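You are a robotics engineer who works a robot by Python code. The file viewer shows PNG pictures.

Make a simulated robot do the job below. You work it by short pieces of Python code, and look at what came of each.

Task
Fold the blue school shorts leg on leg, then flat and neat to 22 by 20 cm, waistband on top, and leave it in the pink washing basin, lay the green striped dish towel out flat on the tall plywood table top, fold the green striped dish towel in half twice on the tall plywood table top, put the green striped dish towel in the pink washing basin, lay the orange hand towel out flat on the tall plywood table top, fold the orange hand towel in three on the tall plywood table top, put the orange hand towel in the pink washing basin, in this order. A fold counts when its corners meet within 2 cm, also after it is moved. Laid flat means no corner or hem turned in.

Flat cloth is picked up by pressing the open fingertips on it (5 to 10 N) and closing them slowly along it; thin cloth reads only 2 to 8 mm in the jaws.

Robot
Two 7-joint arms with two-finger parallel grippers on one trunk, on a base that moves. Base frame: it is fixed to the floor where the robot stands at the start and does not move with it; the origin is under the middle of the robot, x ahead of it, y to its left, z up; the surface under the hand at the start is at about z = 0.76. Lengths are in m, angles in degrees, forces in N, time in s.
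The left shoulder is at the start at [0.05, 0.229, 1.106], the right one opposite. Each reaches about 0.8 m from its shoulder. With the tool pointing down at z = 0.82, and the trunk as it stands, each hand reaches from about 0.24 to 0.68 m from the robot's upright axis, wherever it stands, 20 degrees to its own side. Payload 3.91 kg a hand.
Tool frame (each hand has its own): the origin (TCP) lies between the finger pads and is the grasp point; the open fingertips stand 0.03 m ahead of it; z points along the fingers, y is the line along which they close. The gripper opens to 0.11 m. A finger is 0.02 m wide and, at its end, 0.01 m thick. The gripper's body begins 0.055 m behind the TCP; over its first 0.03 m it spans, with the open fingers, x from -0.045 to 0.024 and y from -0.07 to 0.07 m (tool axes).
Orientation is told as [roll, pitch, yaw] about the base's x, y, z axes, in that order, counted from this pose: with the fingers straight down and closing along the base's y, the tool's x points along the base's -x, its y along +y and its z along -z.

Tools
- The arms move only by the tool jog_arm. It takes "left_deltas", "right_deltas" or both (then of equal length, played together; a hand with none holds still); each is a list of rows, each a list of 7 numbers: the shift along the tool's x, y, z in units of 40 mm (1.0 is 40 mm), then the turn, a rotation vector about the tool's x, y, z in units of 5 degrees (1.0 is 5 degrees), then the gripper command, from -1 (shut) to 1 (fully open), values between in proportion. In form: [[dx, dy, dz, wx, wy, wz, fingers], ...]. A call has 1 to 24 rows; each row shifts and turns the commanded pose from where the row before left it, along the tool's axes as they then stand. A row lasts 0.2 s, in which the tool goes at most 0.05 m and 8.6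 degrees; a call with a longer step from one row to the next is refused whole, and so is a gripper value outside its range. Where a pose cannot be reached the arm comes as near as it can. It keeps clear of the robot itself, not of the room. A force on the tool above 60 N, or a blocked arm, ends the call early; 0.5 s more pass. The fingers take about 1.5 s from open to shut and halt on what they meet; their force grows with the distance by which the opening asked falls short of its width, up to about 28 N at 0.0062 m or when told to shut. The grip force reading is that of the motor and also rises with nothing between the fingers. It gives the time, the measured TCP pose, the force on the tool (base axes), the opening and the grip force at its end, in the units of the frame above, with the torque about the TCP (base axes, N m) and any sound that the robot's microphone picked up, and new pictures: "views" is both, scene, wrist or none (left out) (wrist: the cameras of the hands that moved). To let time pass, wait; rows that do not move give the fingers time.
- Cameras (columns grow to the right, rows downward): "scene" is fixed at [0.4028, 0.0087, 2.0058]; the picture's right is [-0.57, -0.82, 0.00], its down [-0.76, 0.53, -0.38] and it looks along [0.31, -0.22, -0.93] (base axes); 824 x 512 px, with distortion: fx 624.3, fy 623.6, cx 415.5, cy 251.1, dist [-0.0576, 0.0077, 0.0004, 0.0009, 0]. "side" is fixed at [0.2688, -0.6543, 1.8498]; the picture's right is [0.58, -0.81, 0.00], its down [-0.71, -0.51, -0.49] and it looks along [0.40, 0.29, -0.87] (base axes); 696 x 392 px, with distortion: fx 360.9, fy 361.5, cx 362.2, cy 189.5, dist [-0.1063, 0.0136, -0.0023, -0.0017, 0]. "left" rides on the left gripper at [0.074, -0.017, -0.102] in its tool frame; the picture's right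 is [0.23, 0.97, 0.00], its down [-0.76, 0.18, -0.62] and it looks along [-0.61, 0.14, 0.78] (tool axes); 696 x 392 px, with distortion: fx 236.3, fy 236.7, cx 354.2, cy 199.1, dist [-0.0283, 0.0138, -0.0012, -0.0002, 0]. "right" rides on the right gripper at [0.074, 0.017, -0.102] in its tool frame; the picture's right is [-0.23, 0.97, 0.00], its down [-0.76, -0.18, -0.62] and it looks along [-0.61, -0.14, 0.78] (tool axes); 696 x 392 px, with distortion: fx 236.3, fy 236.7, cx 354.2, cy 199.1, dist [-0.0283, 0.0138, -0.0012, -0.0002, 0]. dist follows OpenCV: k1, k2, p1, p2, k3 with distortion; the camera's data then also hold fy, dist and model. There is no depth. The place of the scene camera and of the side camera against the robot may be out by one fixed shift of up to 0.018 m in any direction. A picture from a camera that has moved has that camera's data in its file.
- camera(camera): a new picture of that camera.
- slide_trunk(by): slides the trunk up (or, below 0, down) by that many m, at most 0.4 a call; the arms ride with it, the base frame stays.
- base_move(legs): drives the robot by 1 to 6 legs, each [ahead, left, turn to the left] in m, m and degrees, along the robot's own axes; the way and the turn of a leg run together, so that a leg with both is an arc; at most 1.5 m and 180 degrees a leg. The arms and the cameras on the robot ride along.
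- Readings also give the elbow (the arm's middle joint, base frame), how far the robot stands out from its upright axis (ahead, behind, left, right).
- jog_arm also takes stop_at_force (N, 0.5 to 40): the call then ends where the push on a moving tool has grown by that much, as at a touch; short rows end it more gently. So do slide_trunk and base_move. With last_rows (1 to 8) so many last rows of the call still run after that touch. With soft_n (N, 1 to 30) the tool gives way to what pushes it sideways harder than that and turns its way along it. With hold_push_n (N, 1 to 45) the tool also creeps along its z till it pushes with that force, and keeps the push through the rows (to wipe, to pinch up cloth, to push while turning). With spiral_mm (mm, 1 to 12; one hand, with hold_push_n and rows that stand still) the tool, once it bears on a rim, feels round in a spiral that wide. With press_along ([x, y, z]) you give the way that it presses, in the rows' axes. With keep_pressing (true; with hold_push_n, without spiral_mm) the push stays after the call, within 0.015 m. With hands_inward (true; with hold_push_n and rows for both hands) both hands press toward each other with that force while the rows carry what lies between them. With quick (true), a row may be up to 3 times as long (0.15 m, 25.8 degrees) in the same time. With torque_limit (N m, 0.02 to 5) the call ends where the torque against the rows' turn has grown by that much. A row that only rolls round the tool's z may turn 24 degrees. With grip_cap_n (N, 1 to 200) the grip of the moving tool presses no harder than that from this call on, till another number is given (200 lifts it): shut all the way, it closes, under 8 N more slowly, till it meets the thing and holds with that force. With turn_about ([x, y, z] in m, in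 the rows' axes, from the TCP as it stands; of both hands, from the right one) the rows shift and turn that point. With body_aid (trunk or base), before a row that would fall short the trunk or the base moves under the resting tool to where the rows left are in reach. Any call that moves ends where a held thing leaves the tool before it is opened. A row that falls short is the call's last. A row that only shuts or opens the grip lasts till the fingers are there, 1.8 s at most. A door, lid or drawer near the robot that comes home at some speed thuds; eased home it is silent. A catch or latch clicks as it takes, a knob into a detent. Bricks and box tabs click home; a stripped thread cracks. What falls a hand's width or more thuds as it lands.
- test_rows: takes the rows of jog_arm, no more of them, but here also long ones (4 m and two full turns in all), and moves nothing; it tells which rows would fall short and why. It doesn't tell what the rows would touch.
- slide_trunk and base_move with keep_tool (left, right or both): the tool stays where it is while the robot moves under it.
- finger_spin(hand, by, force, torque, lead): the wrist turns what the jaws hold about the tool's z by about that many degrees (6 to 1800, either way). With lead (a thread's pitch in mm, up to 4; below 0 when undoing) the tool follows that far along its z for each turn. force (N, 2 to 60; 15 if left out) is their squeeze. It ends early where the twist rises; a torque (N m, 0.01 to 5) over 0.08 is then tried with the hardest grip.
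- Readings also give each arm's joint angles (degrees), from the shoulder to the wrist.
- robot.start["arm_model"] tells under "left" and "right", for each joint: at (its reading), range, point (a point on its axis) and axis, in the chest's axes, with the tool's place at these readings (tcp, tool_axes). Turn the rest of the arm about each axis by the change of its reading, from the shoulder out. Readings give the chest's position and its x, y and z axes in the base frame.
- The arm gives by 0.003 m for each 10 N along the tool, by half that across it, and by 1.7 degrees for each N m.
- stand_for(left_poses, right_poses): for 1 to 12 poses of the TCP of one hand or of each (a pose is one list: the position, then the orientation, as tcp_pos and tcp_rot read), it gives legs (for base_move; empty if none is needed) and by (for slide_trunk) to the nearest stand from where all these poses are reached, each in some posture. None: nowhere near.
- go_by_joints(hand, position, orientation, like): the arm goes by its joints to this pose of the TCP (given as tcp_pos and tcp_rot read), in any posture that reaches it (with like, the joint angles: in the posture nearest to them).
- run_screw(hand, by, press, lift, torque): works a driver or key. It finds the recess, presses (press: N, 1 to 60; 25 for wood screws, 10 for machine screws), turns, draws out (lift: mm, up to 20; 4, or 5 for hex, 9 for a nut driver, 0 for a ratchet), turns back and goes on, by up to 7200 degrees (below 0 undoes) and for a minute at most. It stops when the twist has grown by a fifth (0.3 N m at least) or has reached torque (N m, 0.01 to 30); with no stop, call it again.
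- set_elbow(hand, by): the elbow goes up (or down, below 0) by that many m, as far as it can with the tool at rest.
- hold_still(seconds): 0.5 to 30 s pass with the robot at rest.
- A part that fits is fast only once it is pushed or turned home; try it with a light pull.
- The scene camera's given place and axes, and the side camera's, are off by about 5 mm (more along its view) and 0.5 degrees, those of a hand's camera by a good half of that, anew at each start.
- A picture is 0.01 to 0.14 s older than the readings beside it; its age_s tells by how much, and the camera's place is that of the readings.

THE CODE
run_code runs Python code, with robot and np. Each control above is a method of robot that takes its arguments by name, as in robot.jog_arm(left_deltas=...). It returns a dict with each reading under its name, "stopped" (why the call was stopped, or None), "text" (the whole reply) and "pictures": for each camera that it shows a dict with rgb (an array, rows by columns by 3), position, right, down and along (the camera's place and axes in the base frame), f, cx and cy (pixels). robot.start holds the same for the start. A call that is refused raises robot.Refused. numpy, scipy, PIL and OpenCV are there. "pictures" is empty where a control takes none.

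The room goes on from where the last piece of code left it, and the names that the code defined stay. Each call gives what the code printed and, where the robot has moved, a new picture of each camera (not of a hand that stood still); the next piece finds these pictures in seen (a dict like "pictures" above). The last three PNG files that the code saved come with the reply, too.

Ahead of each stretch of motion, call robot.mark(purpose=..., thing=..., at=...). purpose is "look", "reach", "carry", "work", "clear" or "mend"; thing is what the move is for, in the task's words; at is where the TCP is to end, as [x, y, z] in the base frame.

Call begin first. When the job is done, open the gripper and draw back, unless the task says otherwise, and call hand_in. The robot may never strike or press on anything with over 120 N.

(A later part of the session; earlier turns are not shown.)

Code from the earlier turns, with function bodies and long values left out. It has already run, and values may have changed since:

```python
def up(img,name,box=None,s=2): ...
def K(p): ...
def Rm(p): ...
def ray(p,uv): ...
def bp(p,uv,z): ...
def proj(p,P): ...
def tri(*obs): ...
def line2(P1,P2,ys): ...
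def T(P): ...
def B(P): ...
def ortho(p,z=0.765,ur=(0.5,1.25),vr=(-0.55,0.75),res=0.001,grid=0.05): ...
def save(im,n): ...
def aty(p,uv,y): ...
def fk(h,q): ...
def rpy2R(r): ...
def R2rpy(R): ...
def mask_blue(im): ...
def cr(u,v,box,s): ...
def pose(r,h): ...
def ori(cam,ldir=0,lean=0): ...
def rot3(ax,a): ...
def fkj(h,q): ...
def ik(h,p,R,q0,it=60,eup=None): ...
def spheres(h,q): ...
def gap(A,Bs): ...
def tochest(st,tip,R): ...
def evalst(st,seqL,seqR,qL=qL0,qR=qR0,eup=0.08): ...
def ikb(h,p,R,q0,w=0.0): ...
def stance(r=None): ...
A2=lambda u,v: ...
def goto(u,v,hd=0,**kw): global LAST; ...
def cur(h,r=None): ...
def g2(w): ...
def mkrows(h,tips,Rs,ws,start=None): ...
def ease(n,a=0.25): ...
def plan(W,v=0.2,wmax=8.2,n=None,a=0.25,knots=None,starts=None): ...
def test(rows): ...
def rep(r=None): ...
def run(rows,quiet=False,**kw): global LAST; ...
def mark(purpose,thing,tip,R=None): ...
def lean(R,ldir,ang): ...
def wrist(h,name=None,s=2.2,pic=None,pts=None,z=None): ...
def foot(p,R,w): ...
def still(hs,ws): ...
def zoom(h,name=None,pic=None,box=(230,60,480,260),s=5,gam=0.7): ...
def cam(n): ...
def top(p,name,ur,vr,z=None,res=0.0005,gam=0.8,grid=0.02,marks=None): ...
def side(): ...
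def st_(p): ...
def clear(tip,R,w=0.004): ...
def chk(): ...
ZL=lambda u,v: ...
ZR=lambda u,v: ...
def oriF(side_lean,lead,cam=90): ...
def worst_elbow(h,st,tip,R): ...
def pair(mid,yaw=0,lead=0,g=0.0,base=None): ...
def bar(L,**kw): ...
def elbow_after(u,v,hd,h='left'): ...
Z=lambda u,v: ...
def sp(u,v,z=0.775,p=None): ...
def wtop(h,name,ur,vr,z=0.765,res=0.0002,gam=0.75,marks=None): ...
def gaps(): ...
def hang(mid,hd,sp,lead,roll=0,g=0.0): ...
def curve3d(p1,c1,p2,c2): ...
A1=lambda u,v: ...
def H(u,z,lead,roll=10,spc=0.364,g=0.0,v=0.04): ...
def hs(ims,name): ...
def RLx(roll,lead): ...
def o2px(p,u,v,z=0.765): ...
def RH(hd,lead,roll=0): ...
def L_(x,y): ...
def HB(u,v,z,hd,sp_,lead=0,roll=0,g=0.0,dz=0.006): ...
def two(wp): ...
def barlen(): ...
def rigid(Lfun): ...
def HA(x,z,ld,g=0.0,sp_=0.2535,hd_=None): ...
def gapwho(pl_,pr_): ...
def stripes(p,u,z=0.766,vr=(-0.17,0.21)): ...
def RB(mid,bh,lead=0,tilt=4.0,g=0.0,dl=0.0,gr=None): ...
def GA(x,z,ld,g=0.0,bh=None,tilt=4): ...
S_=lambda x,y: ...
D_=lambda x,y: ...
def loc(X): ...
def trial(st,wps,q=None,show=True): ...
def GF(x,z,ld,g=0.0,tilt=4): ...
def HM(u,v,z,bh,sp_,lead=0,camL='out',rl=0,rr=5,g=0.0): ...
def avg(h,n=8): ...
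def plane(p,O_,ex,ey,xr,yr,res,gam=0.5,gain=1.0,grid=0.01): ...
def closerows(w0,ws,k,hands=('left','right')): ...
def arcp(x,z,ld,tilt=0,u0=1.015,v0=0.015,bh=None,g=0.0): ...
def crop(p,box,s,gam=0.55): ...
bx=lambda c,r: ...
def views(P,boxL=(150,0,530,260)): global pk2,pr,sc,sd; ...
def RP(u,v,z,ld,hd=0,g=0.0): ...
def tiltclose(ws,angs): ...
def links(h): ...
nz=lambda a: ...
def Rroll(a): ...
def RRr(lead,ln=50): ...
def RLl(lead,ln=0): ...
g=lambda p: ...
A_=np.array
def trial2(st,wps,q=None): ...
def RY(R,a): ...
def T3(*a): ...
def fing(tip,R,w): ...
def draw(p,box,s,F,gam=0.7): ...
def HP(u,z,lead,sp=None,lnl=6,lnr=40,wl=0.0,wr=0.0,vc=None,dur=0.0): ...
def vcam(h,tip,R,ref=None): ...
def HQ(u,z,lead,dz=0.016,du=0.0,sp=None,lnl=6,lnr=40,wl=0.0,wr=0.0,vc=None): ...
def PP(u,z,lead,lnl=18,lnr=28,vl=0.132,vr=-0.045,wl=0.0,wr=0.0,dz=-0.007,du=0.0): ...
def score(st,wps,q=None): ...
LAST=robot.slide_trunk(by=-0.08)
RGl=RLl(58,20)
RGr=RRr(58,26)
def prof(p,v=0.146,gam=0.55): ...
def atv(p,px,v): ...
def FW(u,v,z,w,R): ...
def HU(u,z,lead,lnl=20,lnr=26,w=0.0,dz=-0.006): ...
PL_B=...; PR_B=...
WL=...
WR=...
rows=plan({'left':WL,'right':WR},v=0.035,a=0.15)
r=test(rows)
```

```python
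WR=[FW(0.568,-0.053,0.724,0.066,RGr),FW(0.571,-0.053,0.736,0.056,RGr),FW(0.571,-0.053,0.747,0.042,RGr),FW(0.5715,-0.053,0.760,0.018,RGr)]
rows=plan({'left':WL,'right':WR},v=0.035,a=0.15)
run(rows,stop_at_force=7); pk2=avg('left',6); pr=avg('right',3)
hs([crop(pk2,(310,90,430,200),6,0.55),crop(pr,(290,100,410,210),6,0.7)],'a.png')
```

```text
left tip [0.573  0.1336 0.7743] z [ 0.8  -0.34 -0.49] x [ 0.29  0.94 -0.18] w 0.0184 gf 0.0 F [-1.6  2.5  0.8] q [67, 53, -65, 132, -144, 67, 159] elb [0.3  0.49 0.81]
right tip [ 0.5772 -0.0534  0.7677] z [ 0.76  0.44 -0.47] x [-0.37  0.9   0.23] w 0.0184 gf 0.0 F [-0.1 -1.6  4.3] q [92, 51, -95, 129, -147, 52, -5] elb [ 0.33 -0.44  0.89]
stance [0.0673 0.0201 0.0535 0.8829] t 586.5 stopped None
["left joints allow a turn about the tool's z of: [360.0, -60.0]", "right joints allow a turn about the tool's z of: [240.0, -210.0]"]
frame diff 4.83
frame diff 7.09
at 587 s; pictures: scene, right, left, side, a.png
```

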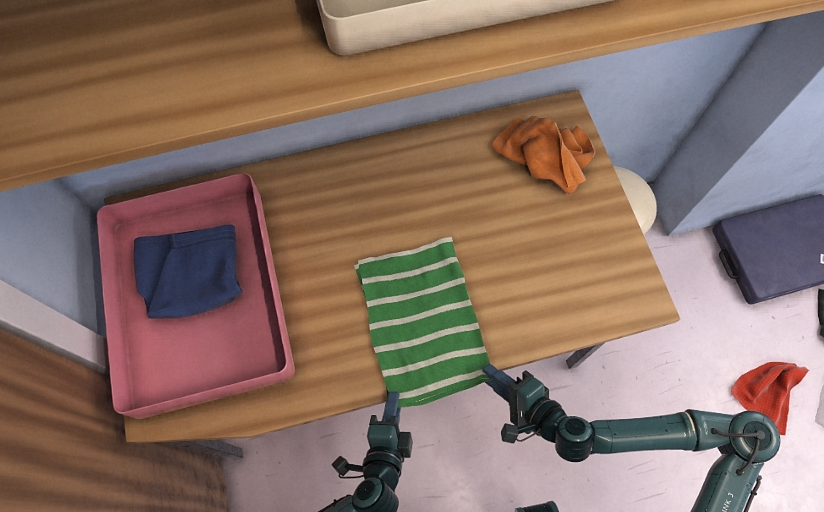

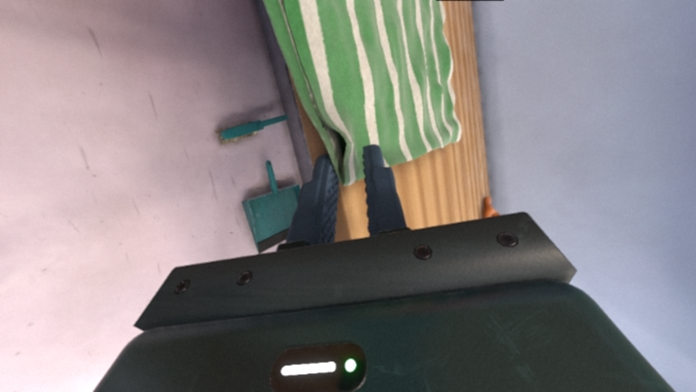

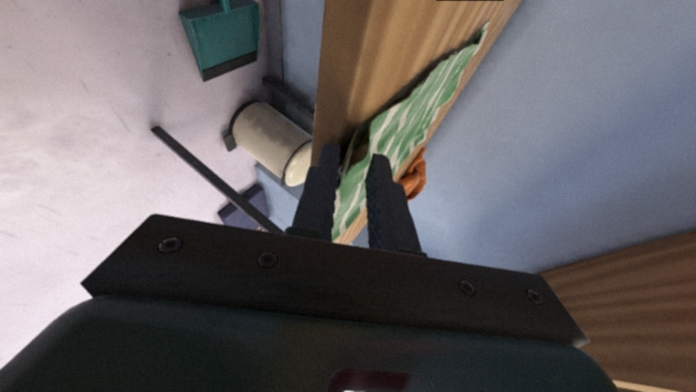

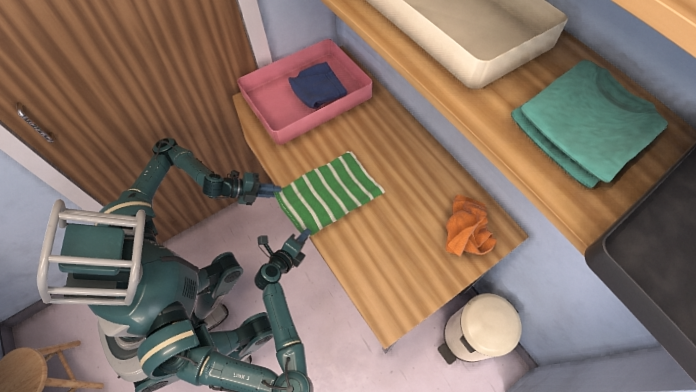

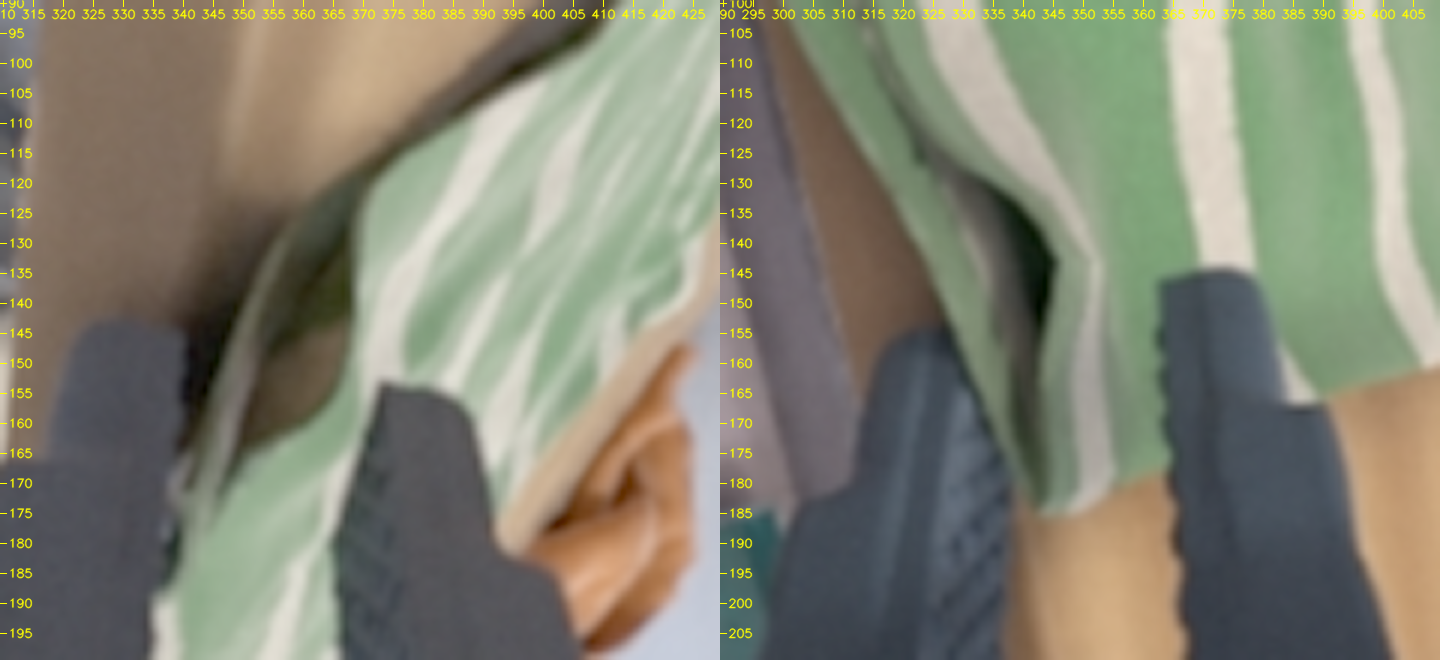

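```python
rows=plan({'left':[FW(0.570,0.1335,0.770,0.0,RGl)],'right':[FW(0.574,-0.053,0.763,0.0,RGr)]},n=5,a=0.1); run(rows,quiet=True); run(still(['left','right'],[0.0,0.0]))
pk2=avg('left',4); pr=avg('right',2)
hs([crop(pk2,(310,90,430,200),6,0.55),crop(pr,(290,100,410,210),6,0.7)],'a.png')
def HV(u,z,lead,lnl=20,lnr=26,w=0.0,dz=-0.007,du=0.004,vl=0.1335,vr=-0.053): return (A_([u,vl,z]),RLl(lead,lnl),w),(A_([u+du,vr,z+dz]),RRr(lead,lnr),w)
for su,zc in ((0.28,1.0),(0.33,1.0),(0.33,0.94)):
    print(su,zc); trial2([su,0.02,0,zc],[HV(0.80,0.86,15,14,22),HV(0.845,0.80,-10,12,22),HV(0.855,0.782,-22,12,22),HV(0.90,0.79,-10,12,22)])
```

```text
left tip [0.5709 0.1335 0.7704] z [ 0.8  -0.34 -0.5 ] x [ 0.29  0.94 -0.18] w 0.0027 gf 26.8 F [-1.6  2.5  1.3] q [68, 54, -66, 133, -145, 66, 160] elb [0.3  0.49 0.82]
right tip [ 0.5734 -0.0524  0.7629] z [ 0.76  0.44 -0.48] x [-0.37  0.9   0.24] w 0.0027 gf 27.7 F [ 0.  -1.3  4.7] q [91, 51, -95, 130, -148, 52, -4] elb [ 0.33 -0.44  0.89]
stance [0.0672 0.0201 0.0481 0.8828] t 588.4 stopped None
["left joints allow a turn about the tool's z of: [360.0, -60.0]", "right joints allow a turn about the tool's z of: [240.0, -210.0]"]
frame diff 2.13
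frame diff 2.28
0.28 1.0
[0.8  0.04 0.86] err 0.0 0.0 [  77   36  -61  100 -103   93  147] [ 90  38 -80  98 -90  73 -32] gap 0.101 [array([0.59, 0.42, 0.95]), array([ 0.59, -0.38,  1.  ])]
[0.85 0.04 0.8 ] err 0.0 0.0 [ 79  18 -64  56 -96 104 128] [ 84  19 -78  55 -77  90 -52] gap 0.096 [array([0.63, 0.33, 0.95]), array([ 0.63, -0.29,  0.97])]
[0.86 0.04 0.78] err 0.0 0.0 [ 85   0 -66  15 -97 109 109] [ 85  -1 -78  12 -76 103 -70] gap 0.096 [array([0.64, 0.23, 0.98]), array([ 0.64, -0.18,  0.98])]
[0.9  0.04 0.79] err 0.0 0.002 [ 89  -3 -67   8 -99  99 103] [ 88  -3 -79   8 -78  94 -77] gap 0.096 [array([0.64, 0.21, 1.  ]), array([ 0.64, -0.17,  0.99])]
0.33 1.0
[0.8  0.04 0.86] err 0.0 0.0 [  77   41  -62  112 -100   93  154] [ 92  43 -83 110 -91  71 -24] gap 0.101 [array([0.62, 0.44, 0.95]), array([ 0.62, -0.4 ,  1.01])]
[0.85 0.04 0.8 ] err 0.0 0.0 [ 76  26 -65  75 -91 103 139] [ 84  28 -82  74 -74  85 -42] gap 0.096 [array([0.66, 0.37, 0.94]), array([ 0.66, -0.34,  0.97])]
[0.86 0.04 0.78] err 0.0 0.0 [ 77  18 -66  55 -88 109 131] [ 82  19 -81  54 -69  95 -49] gap 0.096 [array([0.68, 0.33, 0.94]), array([ 0.68, -0.29,  0.96])]
[0.9  0.04 0.79] err 0.0 0.0 [ 80  17 -67  54 -94 102 127] [ 85  18 -82  53 -74  88 -54] gap 0.096 [array([0.68, 0.32, 0.96]), array([ 0.68, -0.29,  0.98])]
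0.33 0.94
[0.8  0.04 0.86] err 0.0 0.0 [ 84  38 -58 108 -95 100 155] [ 97  41 -78 107 -85  78 -25] gap 0.101 [array([0.63, 0.43, 0.92]), array([ 0.62, -0.4 ,  0.97])]
[0.85 0.04 0.8 ] err 0.0 0.0 [ 82  25 -63  74 -88 109 141] [ 89  27 -78  74 -72  91 -40] gap 0.096 [array([0.67, 0.36, 0.91]), array([ 0.66, -0.33,  0.94])]
[0.86 0.04 0.78] err 0.0 0.0 [ 86  18 -70  54 -80 112 133] [ 87  19 -79  54 -67 100 -46] gap 0.096 [array([0.68, 0.33, 0.92]), array([ 0.68, -0.29,  0.93])]
[0.9  0.04 0.79] err 0.0 0.0 [ 88  17 -71  52 -87 104 128] [ 90  18 -79  52 -73  93 -52] gap 0.096 [array([0.68, 0.32, 0.94]), array([ 0.68, -0.28,  0.94])]
at 588 s; pictures: scene, right, left, side, a.png
```

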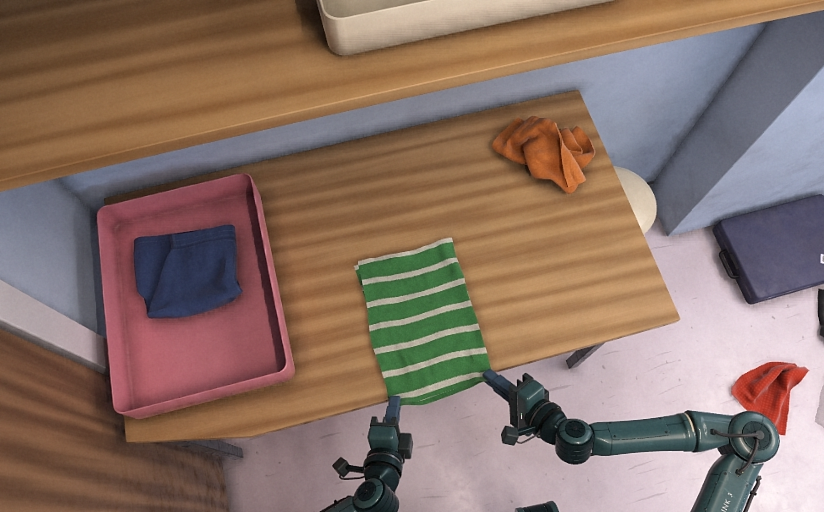

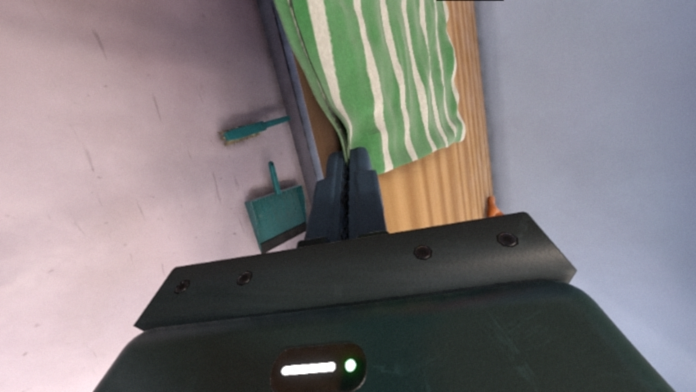

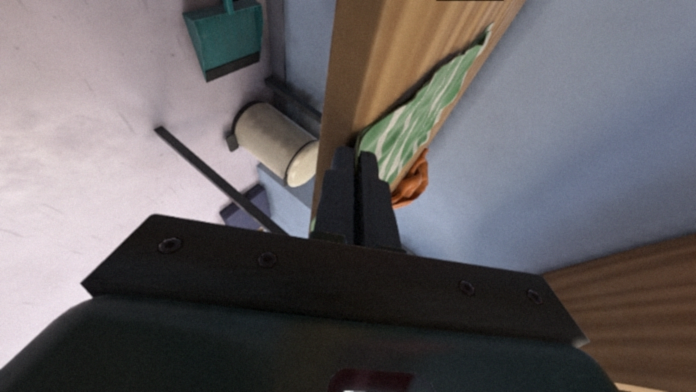

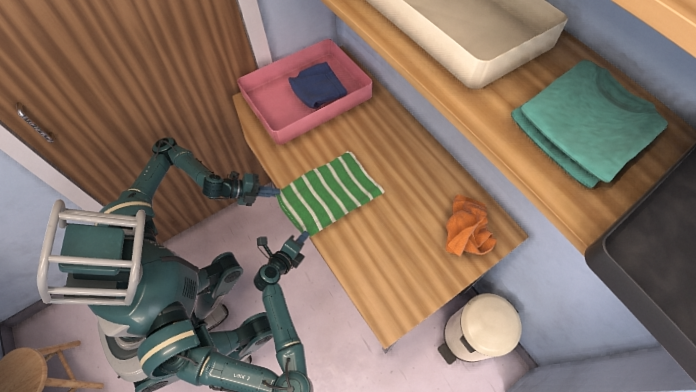

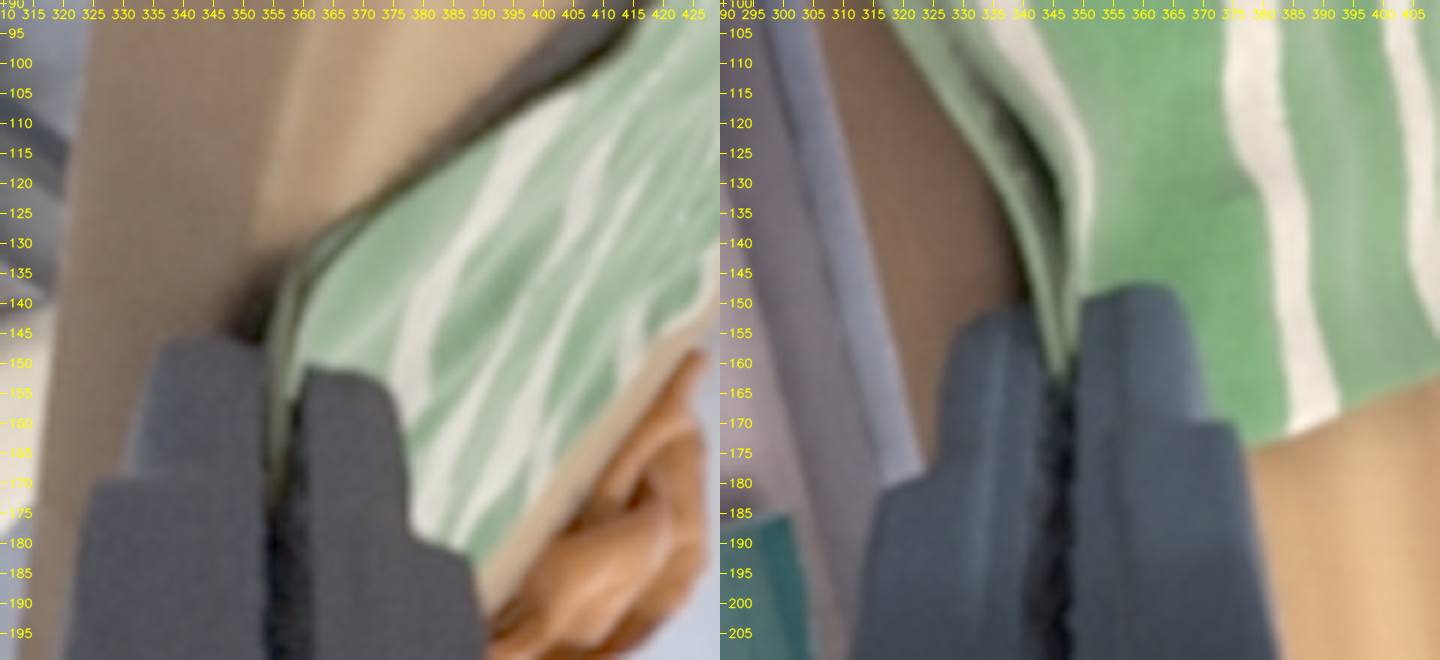

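```python
rows=plan(two([HV(0.592,0.815,48),HV(0.655,0.872,34,17,24),HV(0.745,0.882,22,14,22)]),v=0.12); gaps(); r=test(rows)
if 'every row' in r['text']:
    mark('work','green striped dish towel',[0.855,0.1335,0.782],RLl(-20,12)); run(rows,quiet=True); print(LAST['left_width'],LAST['right_width'])
    LAST=robot.slide_trunk(by=0.15,keep_tool='both'); print(LAST['stopped'])
    goto(0.30,0.02,0,keep_tool='both'); rep()
    pk2=avg('left',6); pr=avg('right',3)
    a=top(pk2,None,(0.80,0.90),(0.07,0.19),res=0.0002,grid=0.01,gam=0.6,z=0.766); b=top(pr,None,(0.80,0.90),(-0.10,0.02),res=0.0002,grid=0.01,gam=0.8,z=0.759); hs([a,b],'a.png')
```

```text
gap min 0.101 ik err 0.0 end q [ 101.   12.  -63.   41. -103.   91.  116.] [105.  12. -81.  39. -80.  80. -65.]
12 rows: every row is in reach
0.0027 0.0027
None
base [ 0.233 -0.   ] -0.0 -> [ 0.3005  0.02   -0.0371  1.0332] None
left tip [0.7461 0.1331 0.8802] z [ 0.36 -0.24 -0.9 ] x [ 0.1   0.97 -0.22] w 0.0027 gf 26.4 F [-0.7  1.4 -0.4] q [76, 46, -65, 123, -107, 88, 160] elb [0.58 0.46 0.99]
right tip [ 0.7501 -0.0531  0.8751] z [ 0.35  0.38 -0.86] x [-0.14  0.93  0.35] w 0.0027 gf 27.8 F [ 0.8 -0.1  1.8] q [99, 46, -94, 122, -99, 62, -15] elb [ 0.58 -0.42  1.07]
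stance [ 0.3005  0.02   -0.0371  1.0332] t 600.0 stopped None
frame diff 2.14
frame diff 4.68
at 600 s; pictures: scene, right, left, side, a.png
```

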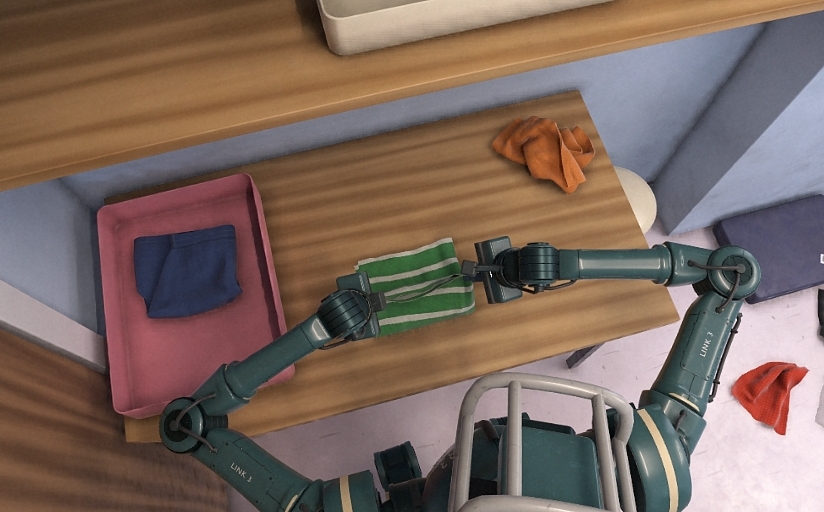

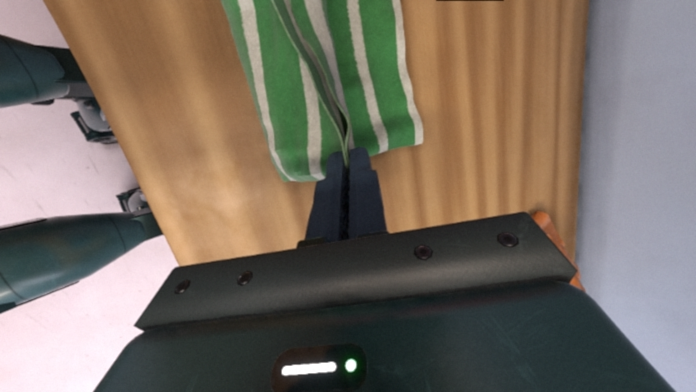

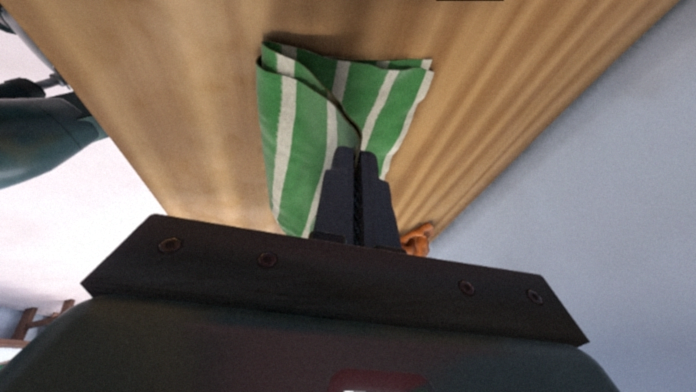

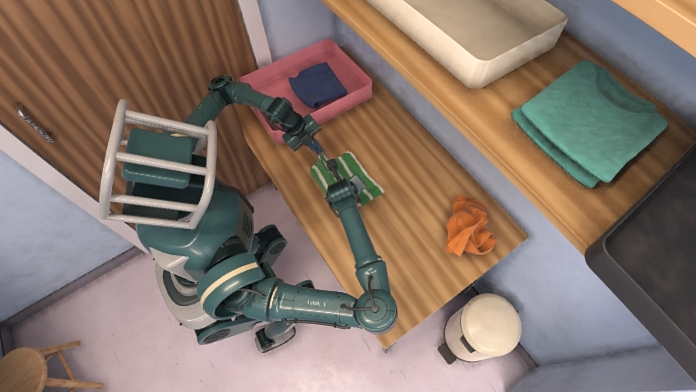

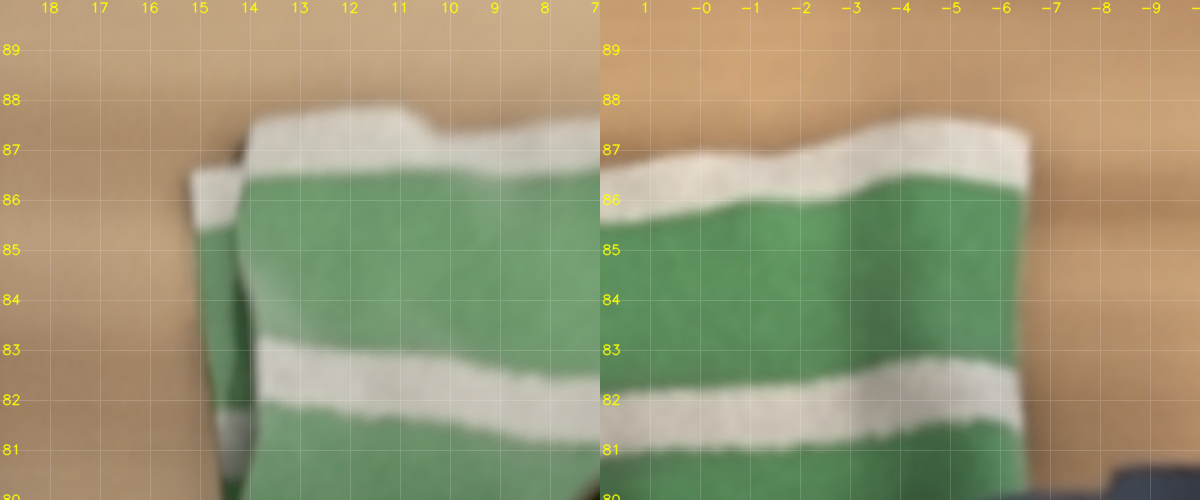

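```python
def HW(u,z,lead,w=0.0,du=0.005): return HV(u,z,lead,14,22,w,-0.007,du,0.133,-0.0525)
rows=plan(two([HW(0.80,0.856,8),HW(0.835,0.814,-8),HW(0.8475,0.7825,-18)]),v=0.08,a=0.3); barlen(); gaps(); chk(); links('left'); r=test(rows)
if 'every row' in r['text']:
    run(rows); pk2=avg('left',6); pr=avg('right',3)
    save(crop(pk2,(150,60,420,220),5,0.55),'a.png'); save(crop(pr,(170,80,440,260),5,0.7),'b.png')
```

```text
bar 0.1857 0.1862
gap min 0.1 ik err 0.0 end q [ 76.  17. -69.  51. -89. 102. 126.] [ 84.  16. -90.  48. -65.  88. -56.]
left body over table 0.074 to basin 0.063 top 1.134
right body over table 0.053 to basin 0.329 top 1.121
left links to basin 0.070 table 0.157 shelf 0.246 vmax 0.46
12 rows: every row is in reach
left tip [0.8475 0.1329 0.7828] z [-0.3  -0.24 -0.92] x [-0.07  0.97 -0.23] w 0.0027 gf 26.4 F [-0.4 -0.3 -0.6] q [77, 17, -70, 51, -88, 102, 126] elb [0.65 0.32 0.97]
right tip [ 0.8519 -0.0525  0.7754] z [-0.29  0.37 -0.88] x [0.11 0.93 0.36] w 0.0027 gf 27.6 F [ 1.2  0.3 -1.3] q [84, 16, -92, 48, -64, 87, -57] elb [ 0.65 -0.28  1.  ]
stance [ 0.3007  0.0199 -0.0371  1.0332] t 602.9 stopped None
["left joints allow a turn about the tool's z of: [290.0, -40.0]", "right joints allow a turn about the tool's z of: [240.0, -110.0]"]
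frame diff 11.21
frame diff 4.49
at 603 s; pictures: scene, right, left, side, a.png, b.png
```

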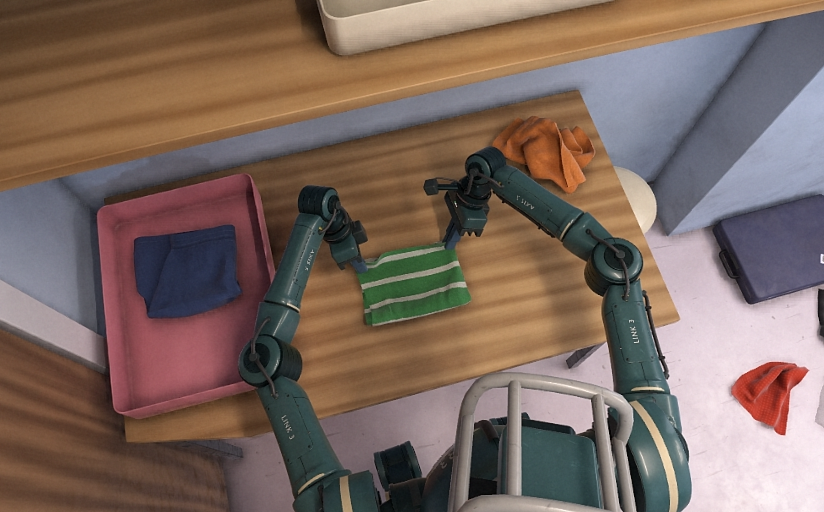

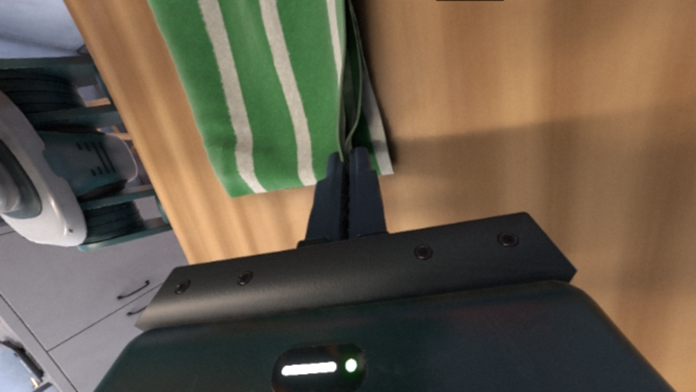

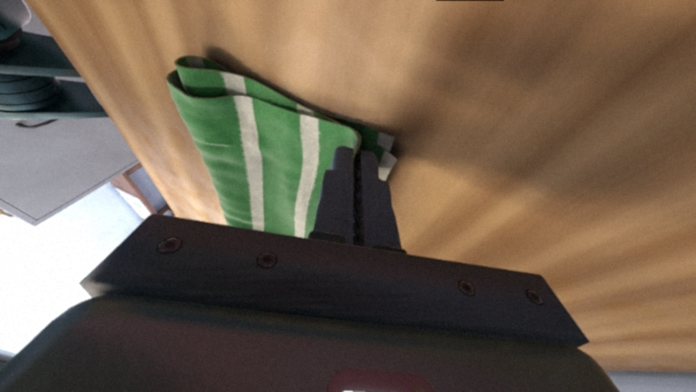

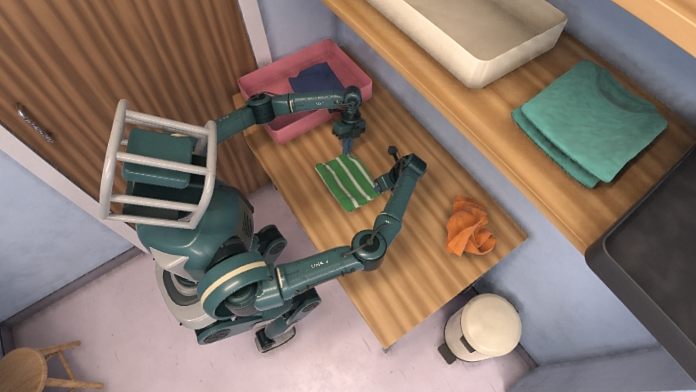

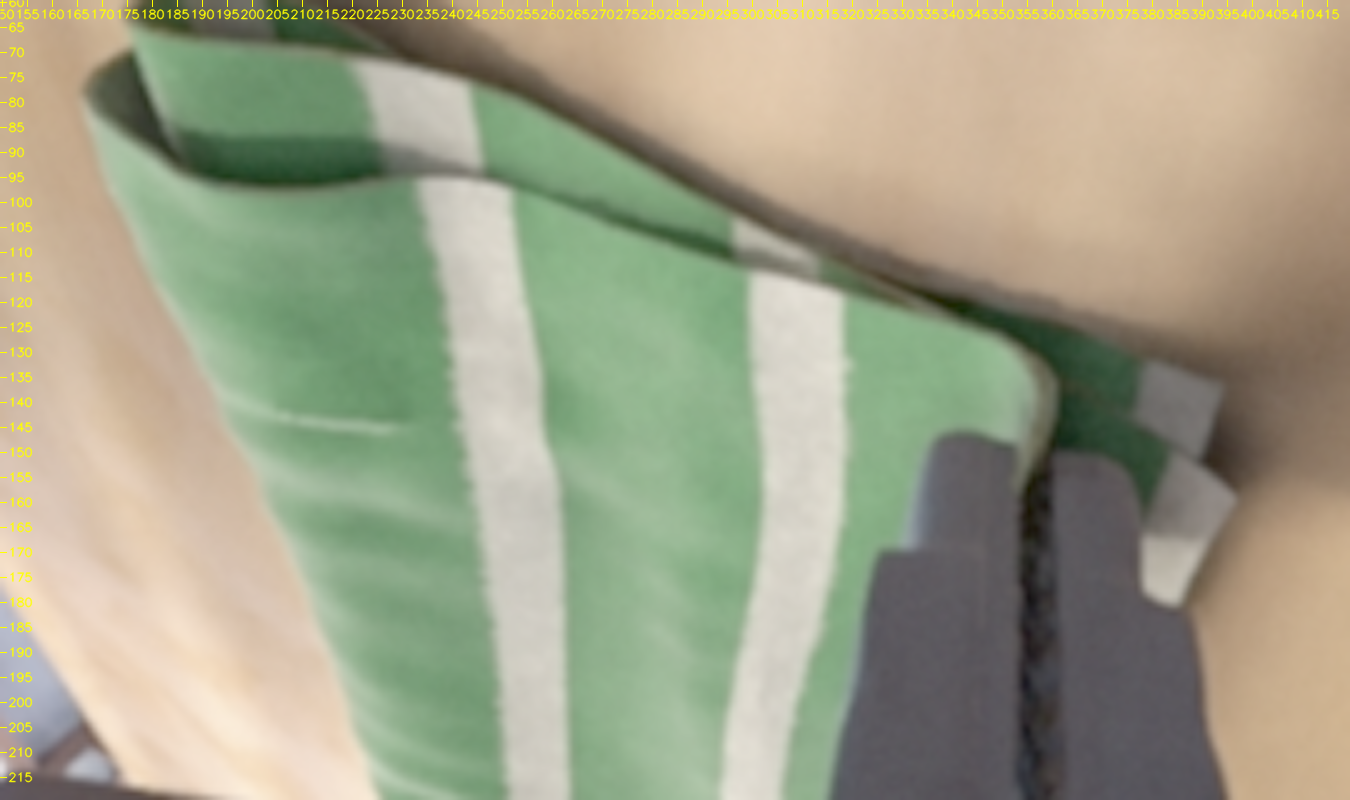

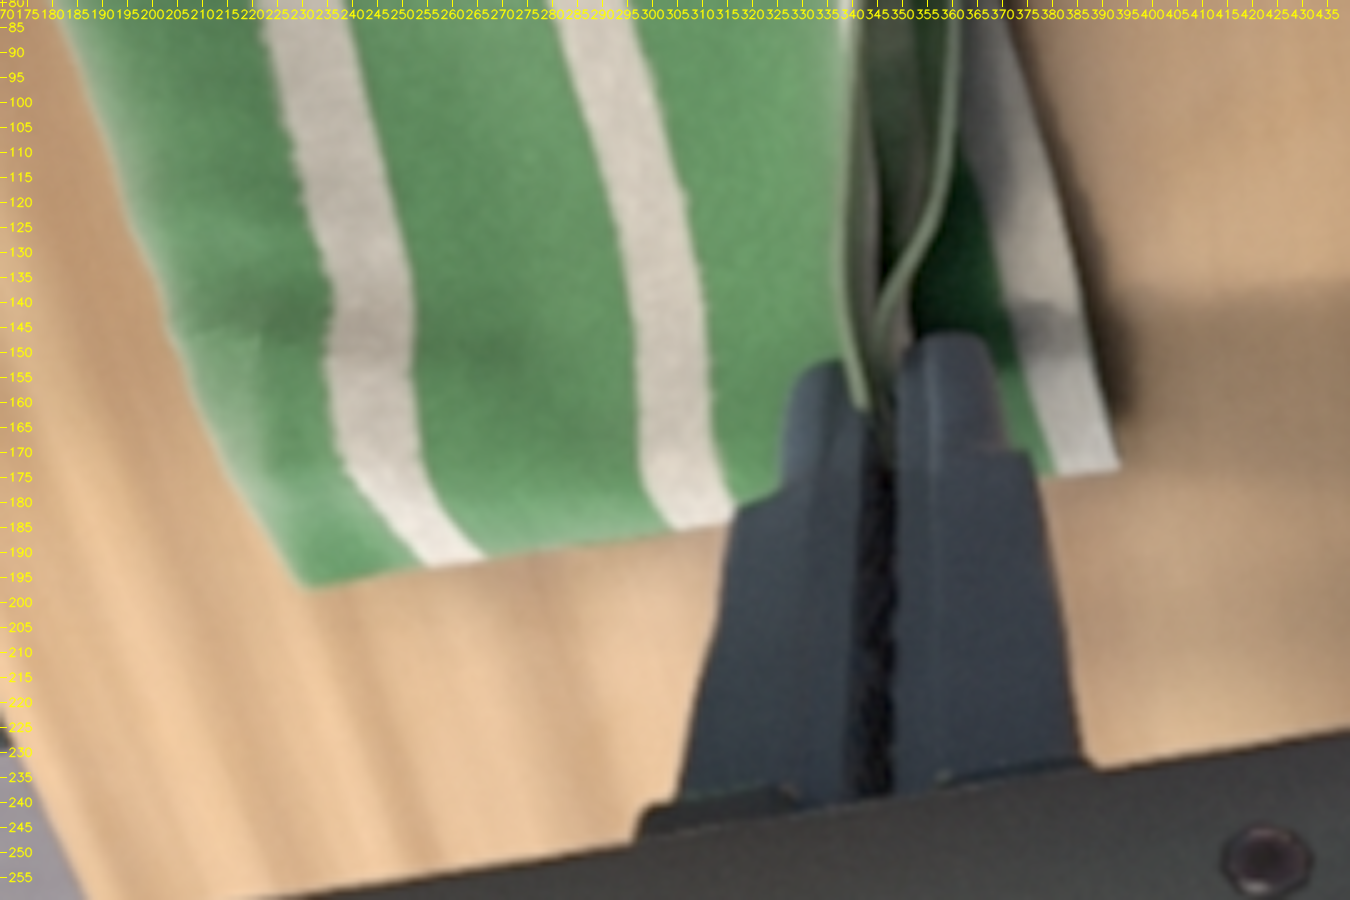

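```python
import inspect
rep()
```

```text
left tip [0.8475 0.1329 0.7828] z [-0.3  -0.24 -0.92] x [-0.07  0.97 -0.23] w 0.0027 gf 26.4 F [-0.4 -0.3 -0.6] q [77, 17, -70, 51, -88, 102, 126] elb [0.65 0.32 0.97]
right tip [ 0.8519 -0.0525  0.7754] z [-0.29  0.37 -0.88] x [0.11 0.93 0.36] w 0.0027 gf 27.6 F [ 1.2  0.3 -1.3] q [84, 16, -92, 48, -64, 87, -57] elb [ 0.65 -0.28  1.  ]
stance [ 0.3007  0.0199 -0.0371  1.0332] t 602.9 stopped None
["left joints allow a turn about the tool's z of: [290.0, -40.0]", "right joints allow a turn about the tool's z of: [240.0, -110.0]"]
at 603 s; pictures: none, as the robot has not moved
```

```python
pl=cam('left'); pr=cam('right'); ps=cam('scene'); pd=cam('side')
save(np.vstack([pl['rgb'],pr['rgb']]),'a.png')
a=top(ps,None,(0.62,0.95),(-0.14,0.22),res=0.0006); b=top(pd,None,(0.62,0.95),(-0.14,0.22),res=0.0006)
hs([a,b],'b.png')
save(ps['rgb'],'c.png')
```

```text
at 603 s; pictures: a.png, b.png, c.png
```

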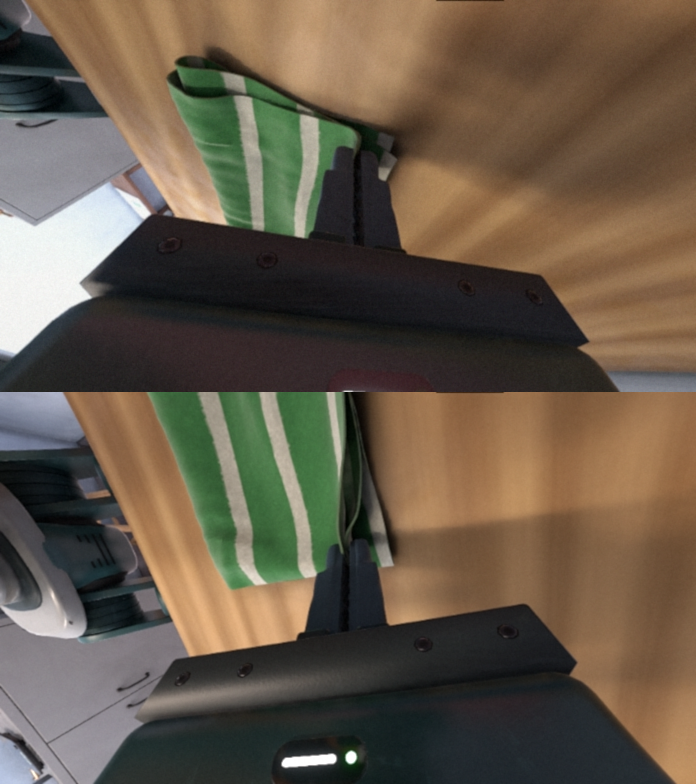

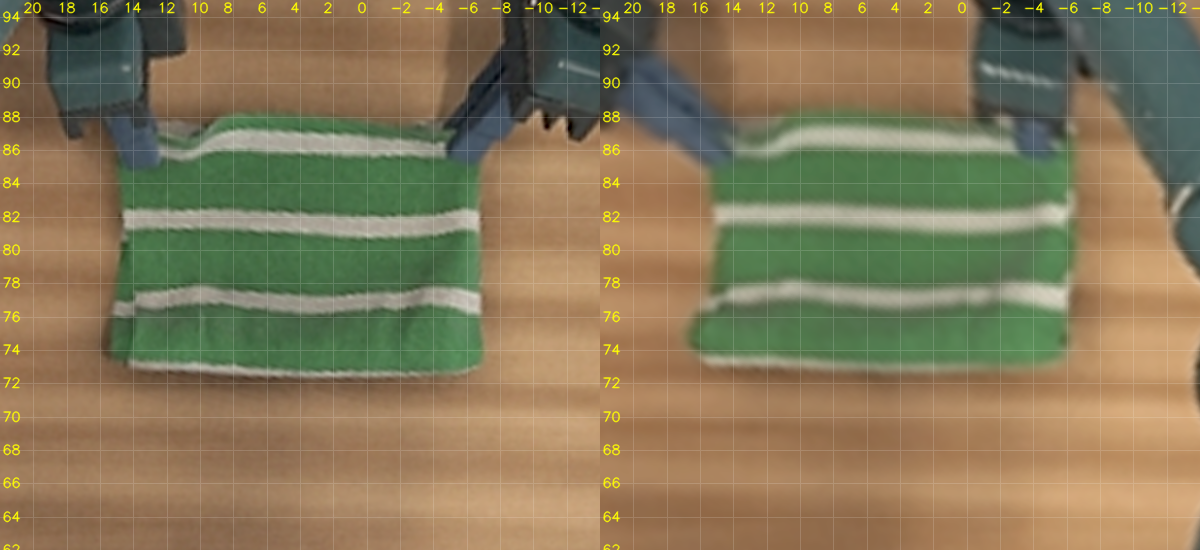

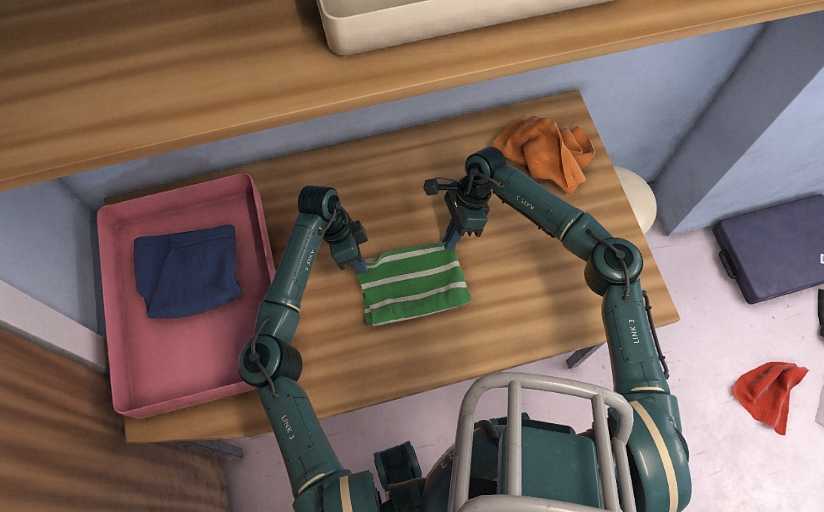

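```python
import linecache,re
rows=plan(two([HW(0.850,0.783,-16,0.014),HW(0.869,0.783,-10,0.026),HW(0.889,0.792,0,0.04),HW(0.885,0.825,15,0.05),HW(0.81,0.85,30,0.06)]),v=0.09,a=0.1,knots=[0,0.16,0.36,0.55,0.72,1],n=16); gaps(); r=test(rows)
if 'every row' in r['text']:
    mark('clear','green striped dish towel',[0.81,0.133,0.85],RLl(30,14)); run(rows); LAST=robot.hold_still(seconds=2.0); PL_A=pk2=avg('left',6); PR_A=pr=avg('right',2)
    a=top(pk2,None,(0.80,0.90),(0.07,0.19),res=0.0002,grid=0.01,gam=0.6,z=0.766); b=top(pr,None,(0.80,0.90),(-0.10,0.02),res=0.0002,grid=0.01,gam=0.8,z=0.759); hs([a,b],'a.png')
    top(avg('scene',3),'b.png',(0.68,0.92),(-0.12,0.22),res=0.0004)
```

```text
gap min 0.1 ik err 0.0 end q [  72.   44.  -68.  116. -120.   79.  154.] [  92.   43.  -95.  113. -112.   56.  -19.]
16 rows: every row is in reach
left tip [0.8098 0.1327 0.8499] z [ 0.48 -0.24 -0.84] x [ 0.12  0.97 -0.21] w 0.0598 gf 0.1 F [-1.   2.  -0.3] q [73, 44, -70, 116, -119, 78, 155] elb [0.58 0.45 0.97]
right tip [ 0.815  -0.053   0.8427] z [ 0.47  0.37 -0.8 ] x [-0.18  0.93  0.32] w 0.0592 gf 0.0 F [ 0.2 -0.9  2.2] q [97, 43, -100, 113, -111, 53, -17] elb [ 0.59 -0.41  1.06]
stance [ 0.3009  0.0199 -0.0371  1.0318] t 606.6 stopped None
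["left joints allow a turn about the tool's z of: [340.0, -20.0]", "right joints allow a turn about the tool's z of: [200.0, -170.0]"]
frame diff 7.88
frame diff 1.42
frame diff 1.63
at 609 s; pictures: scene, right, left, side, a.png, b.png
```

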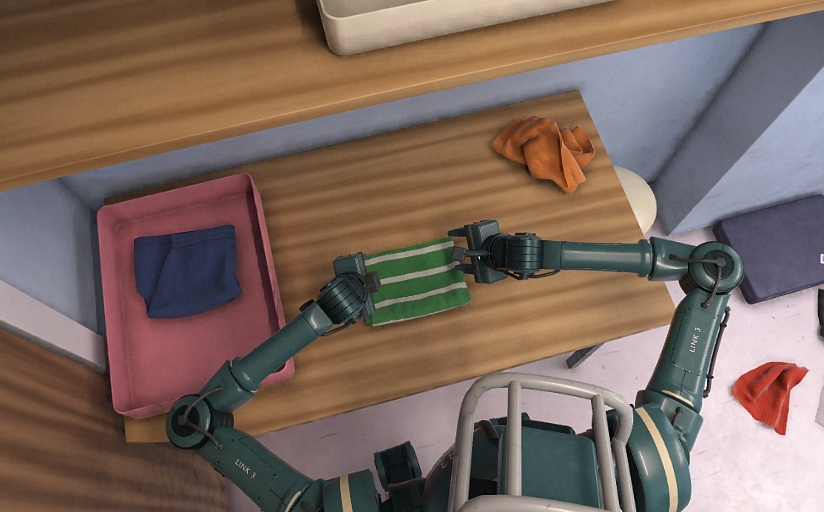

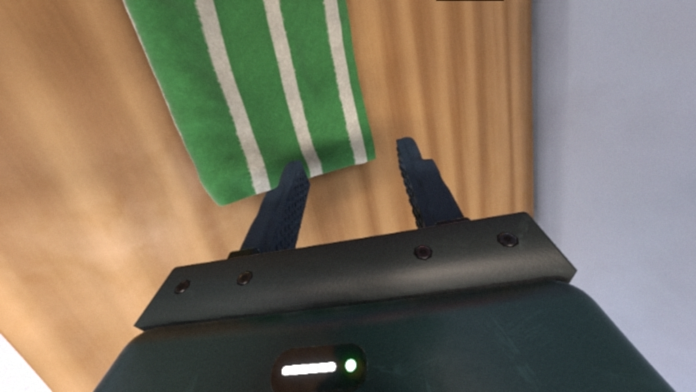

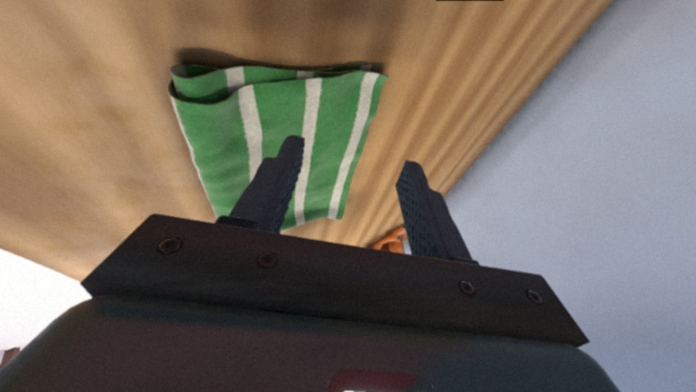

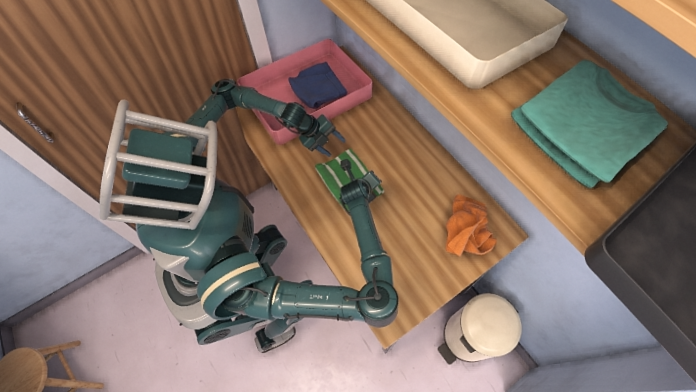

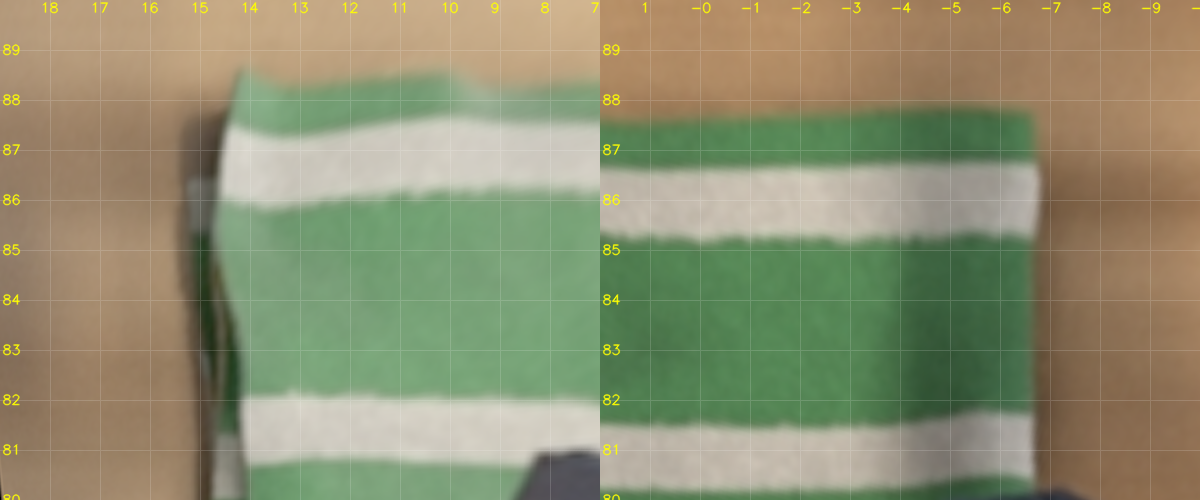

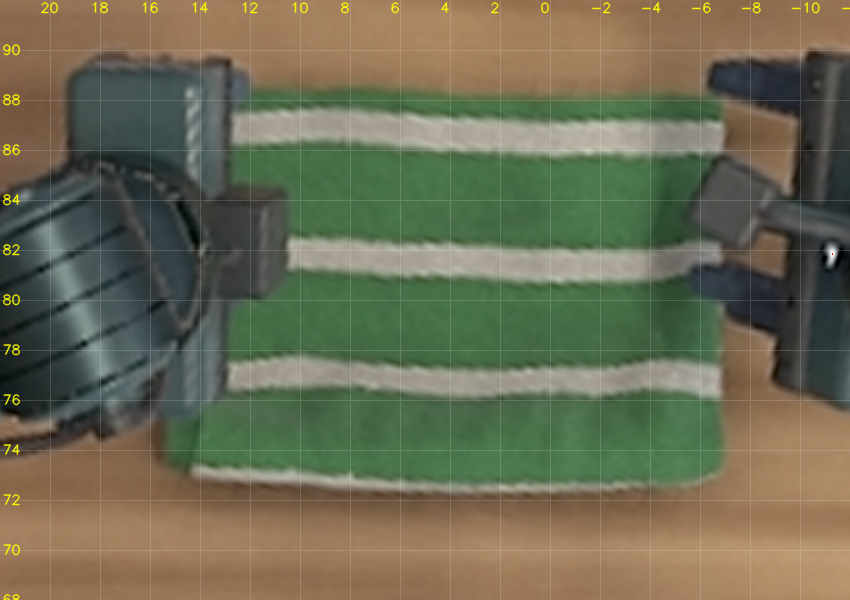

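```python
PL_A=avg('left',12)
save(crop(PL_A,(335,50,400,100),16,0.5),'a.png')
print(T(PL_A['position']))
```

```text
frame diff 11.64
[0.7403 0.236  0.938 ]
at 609 s; pictures: a.png
```

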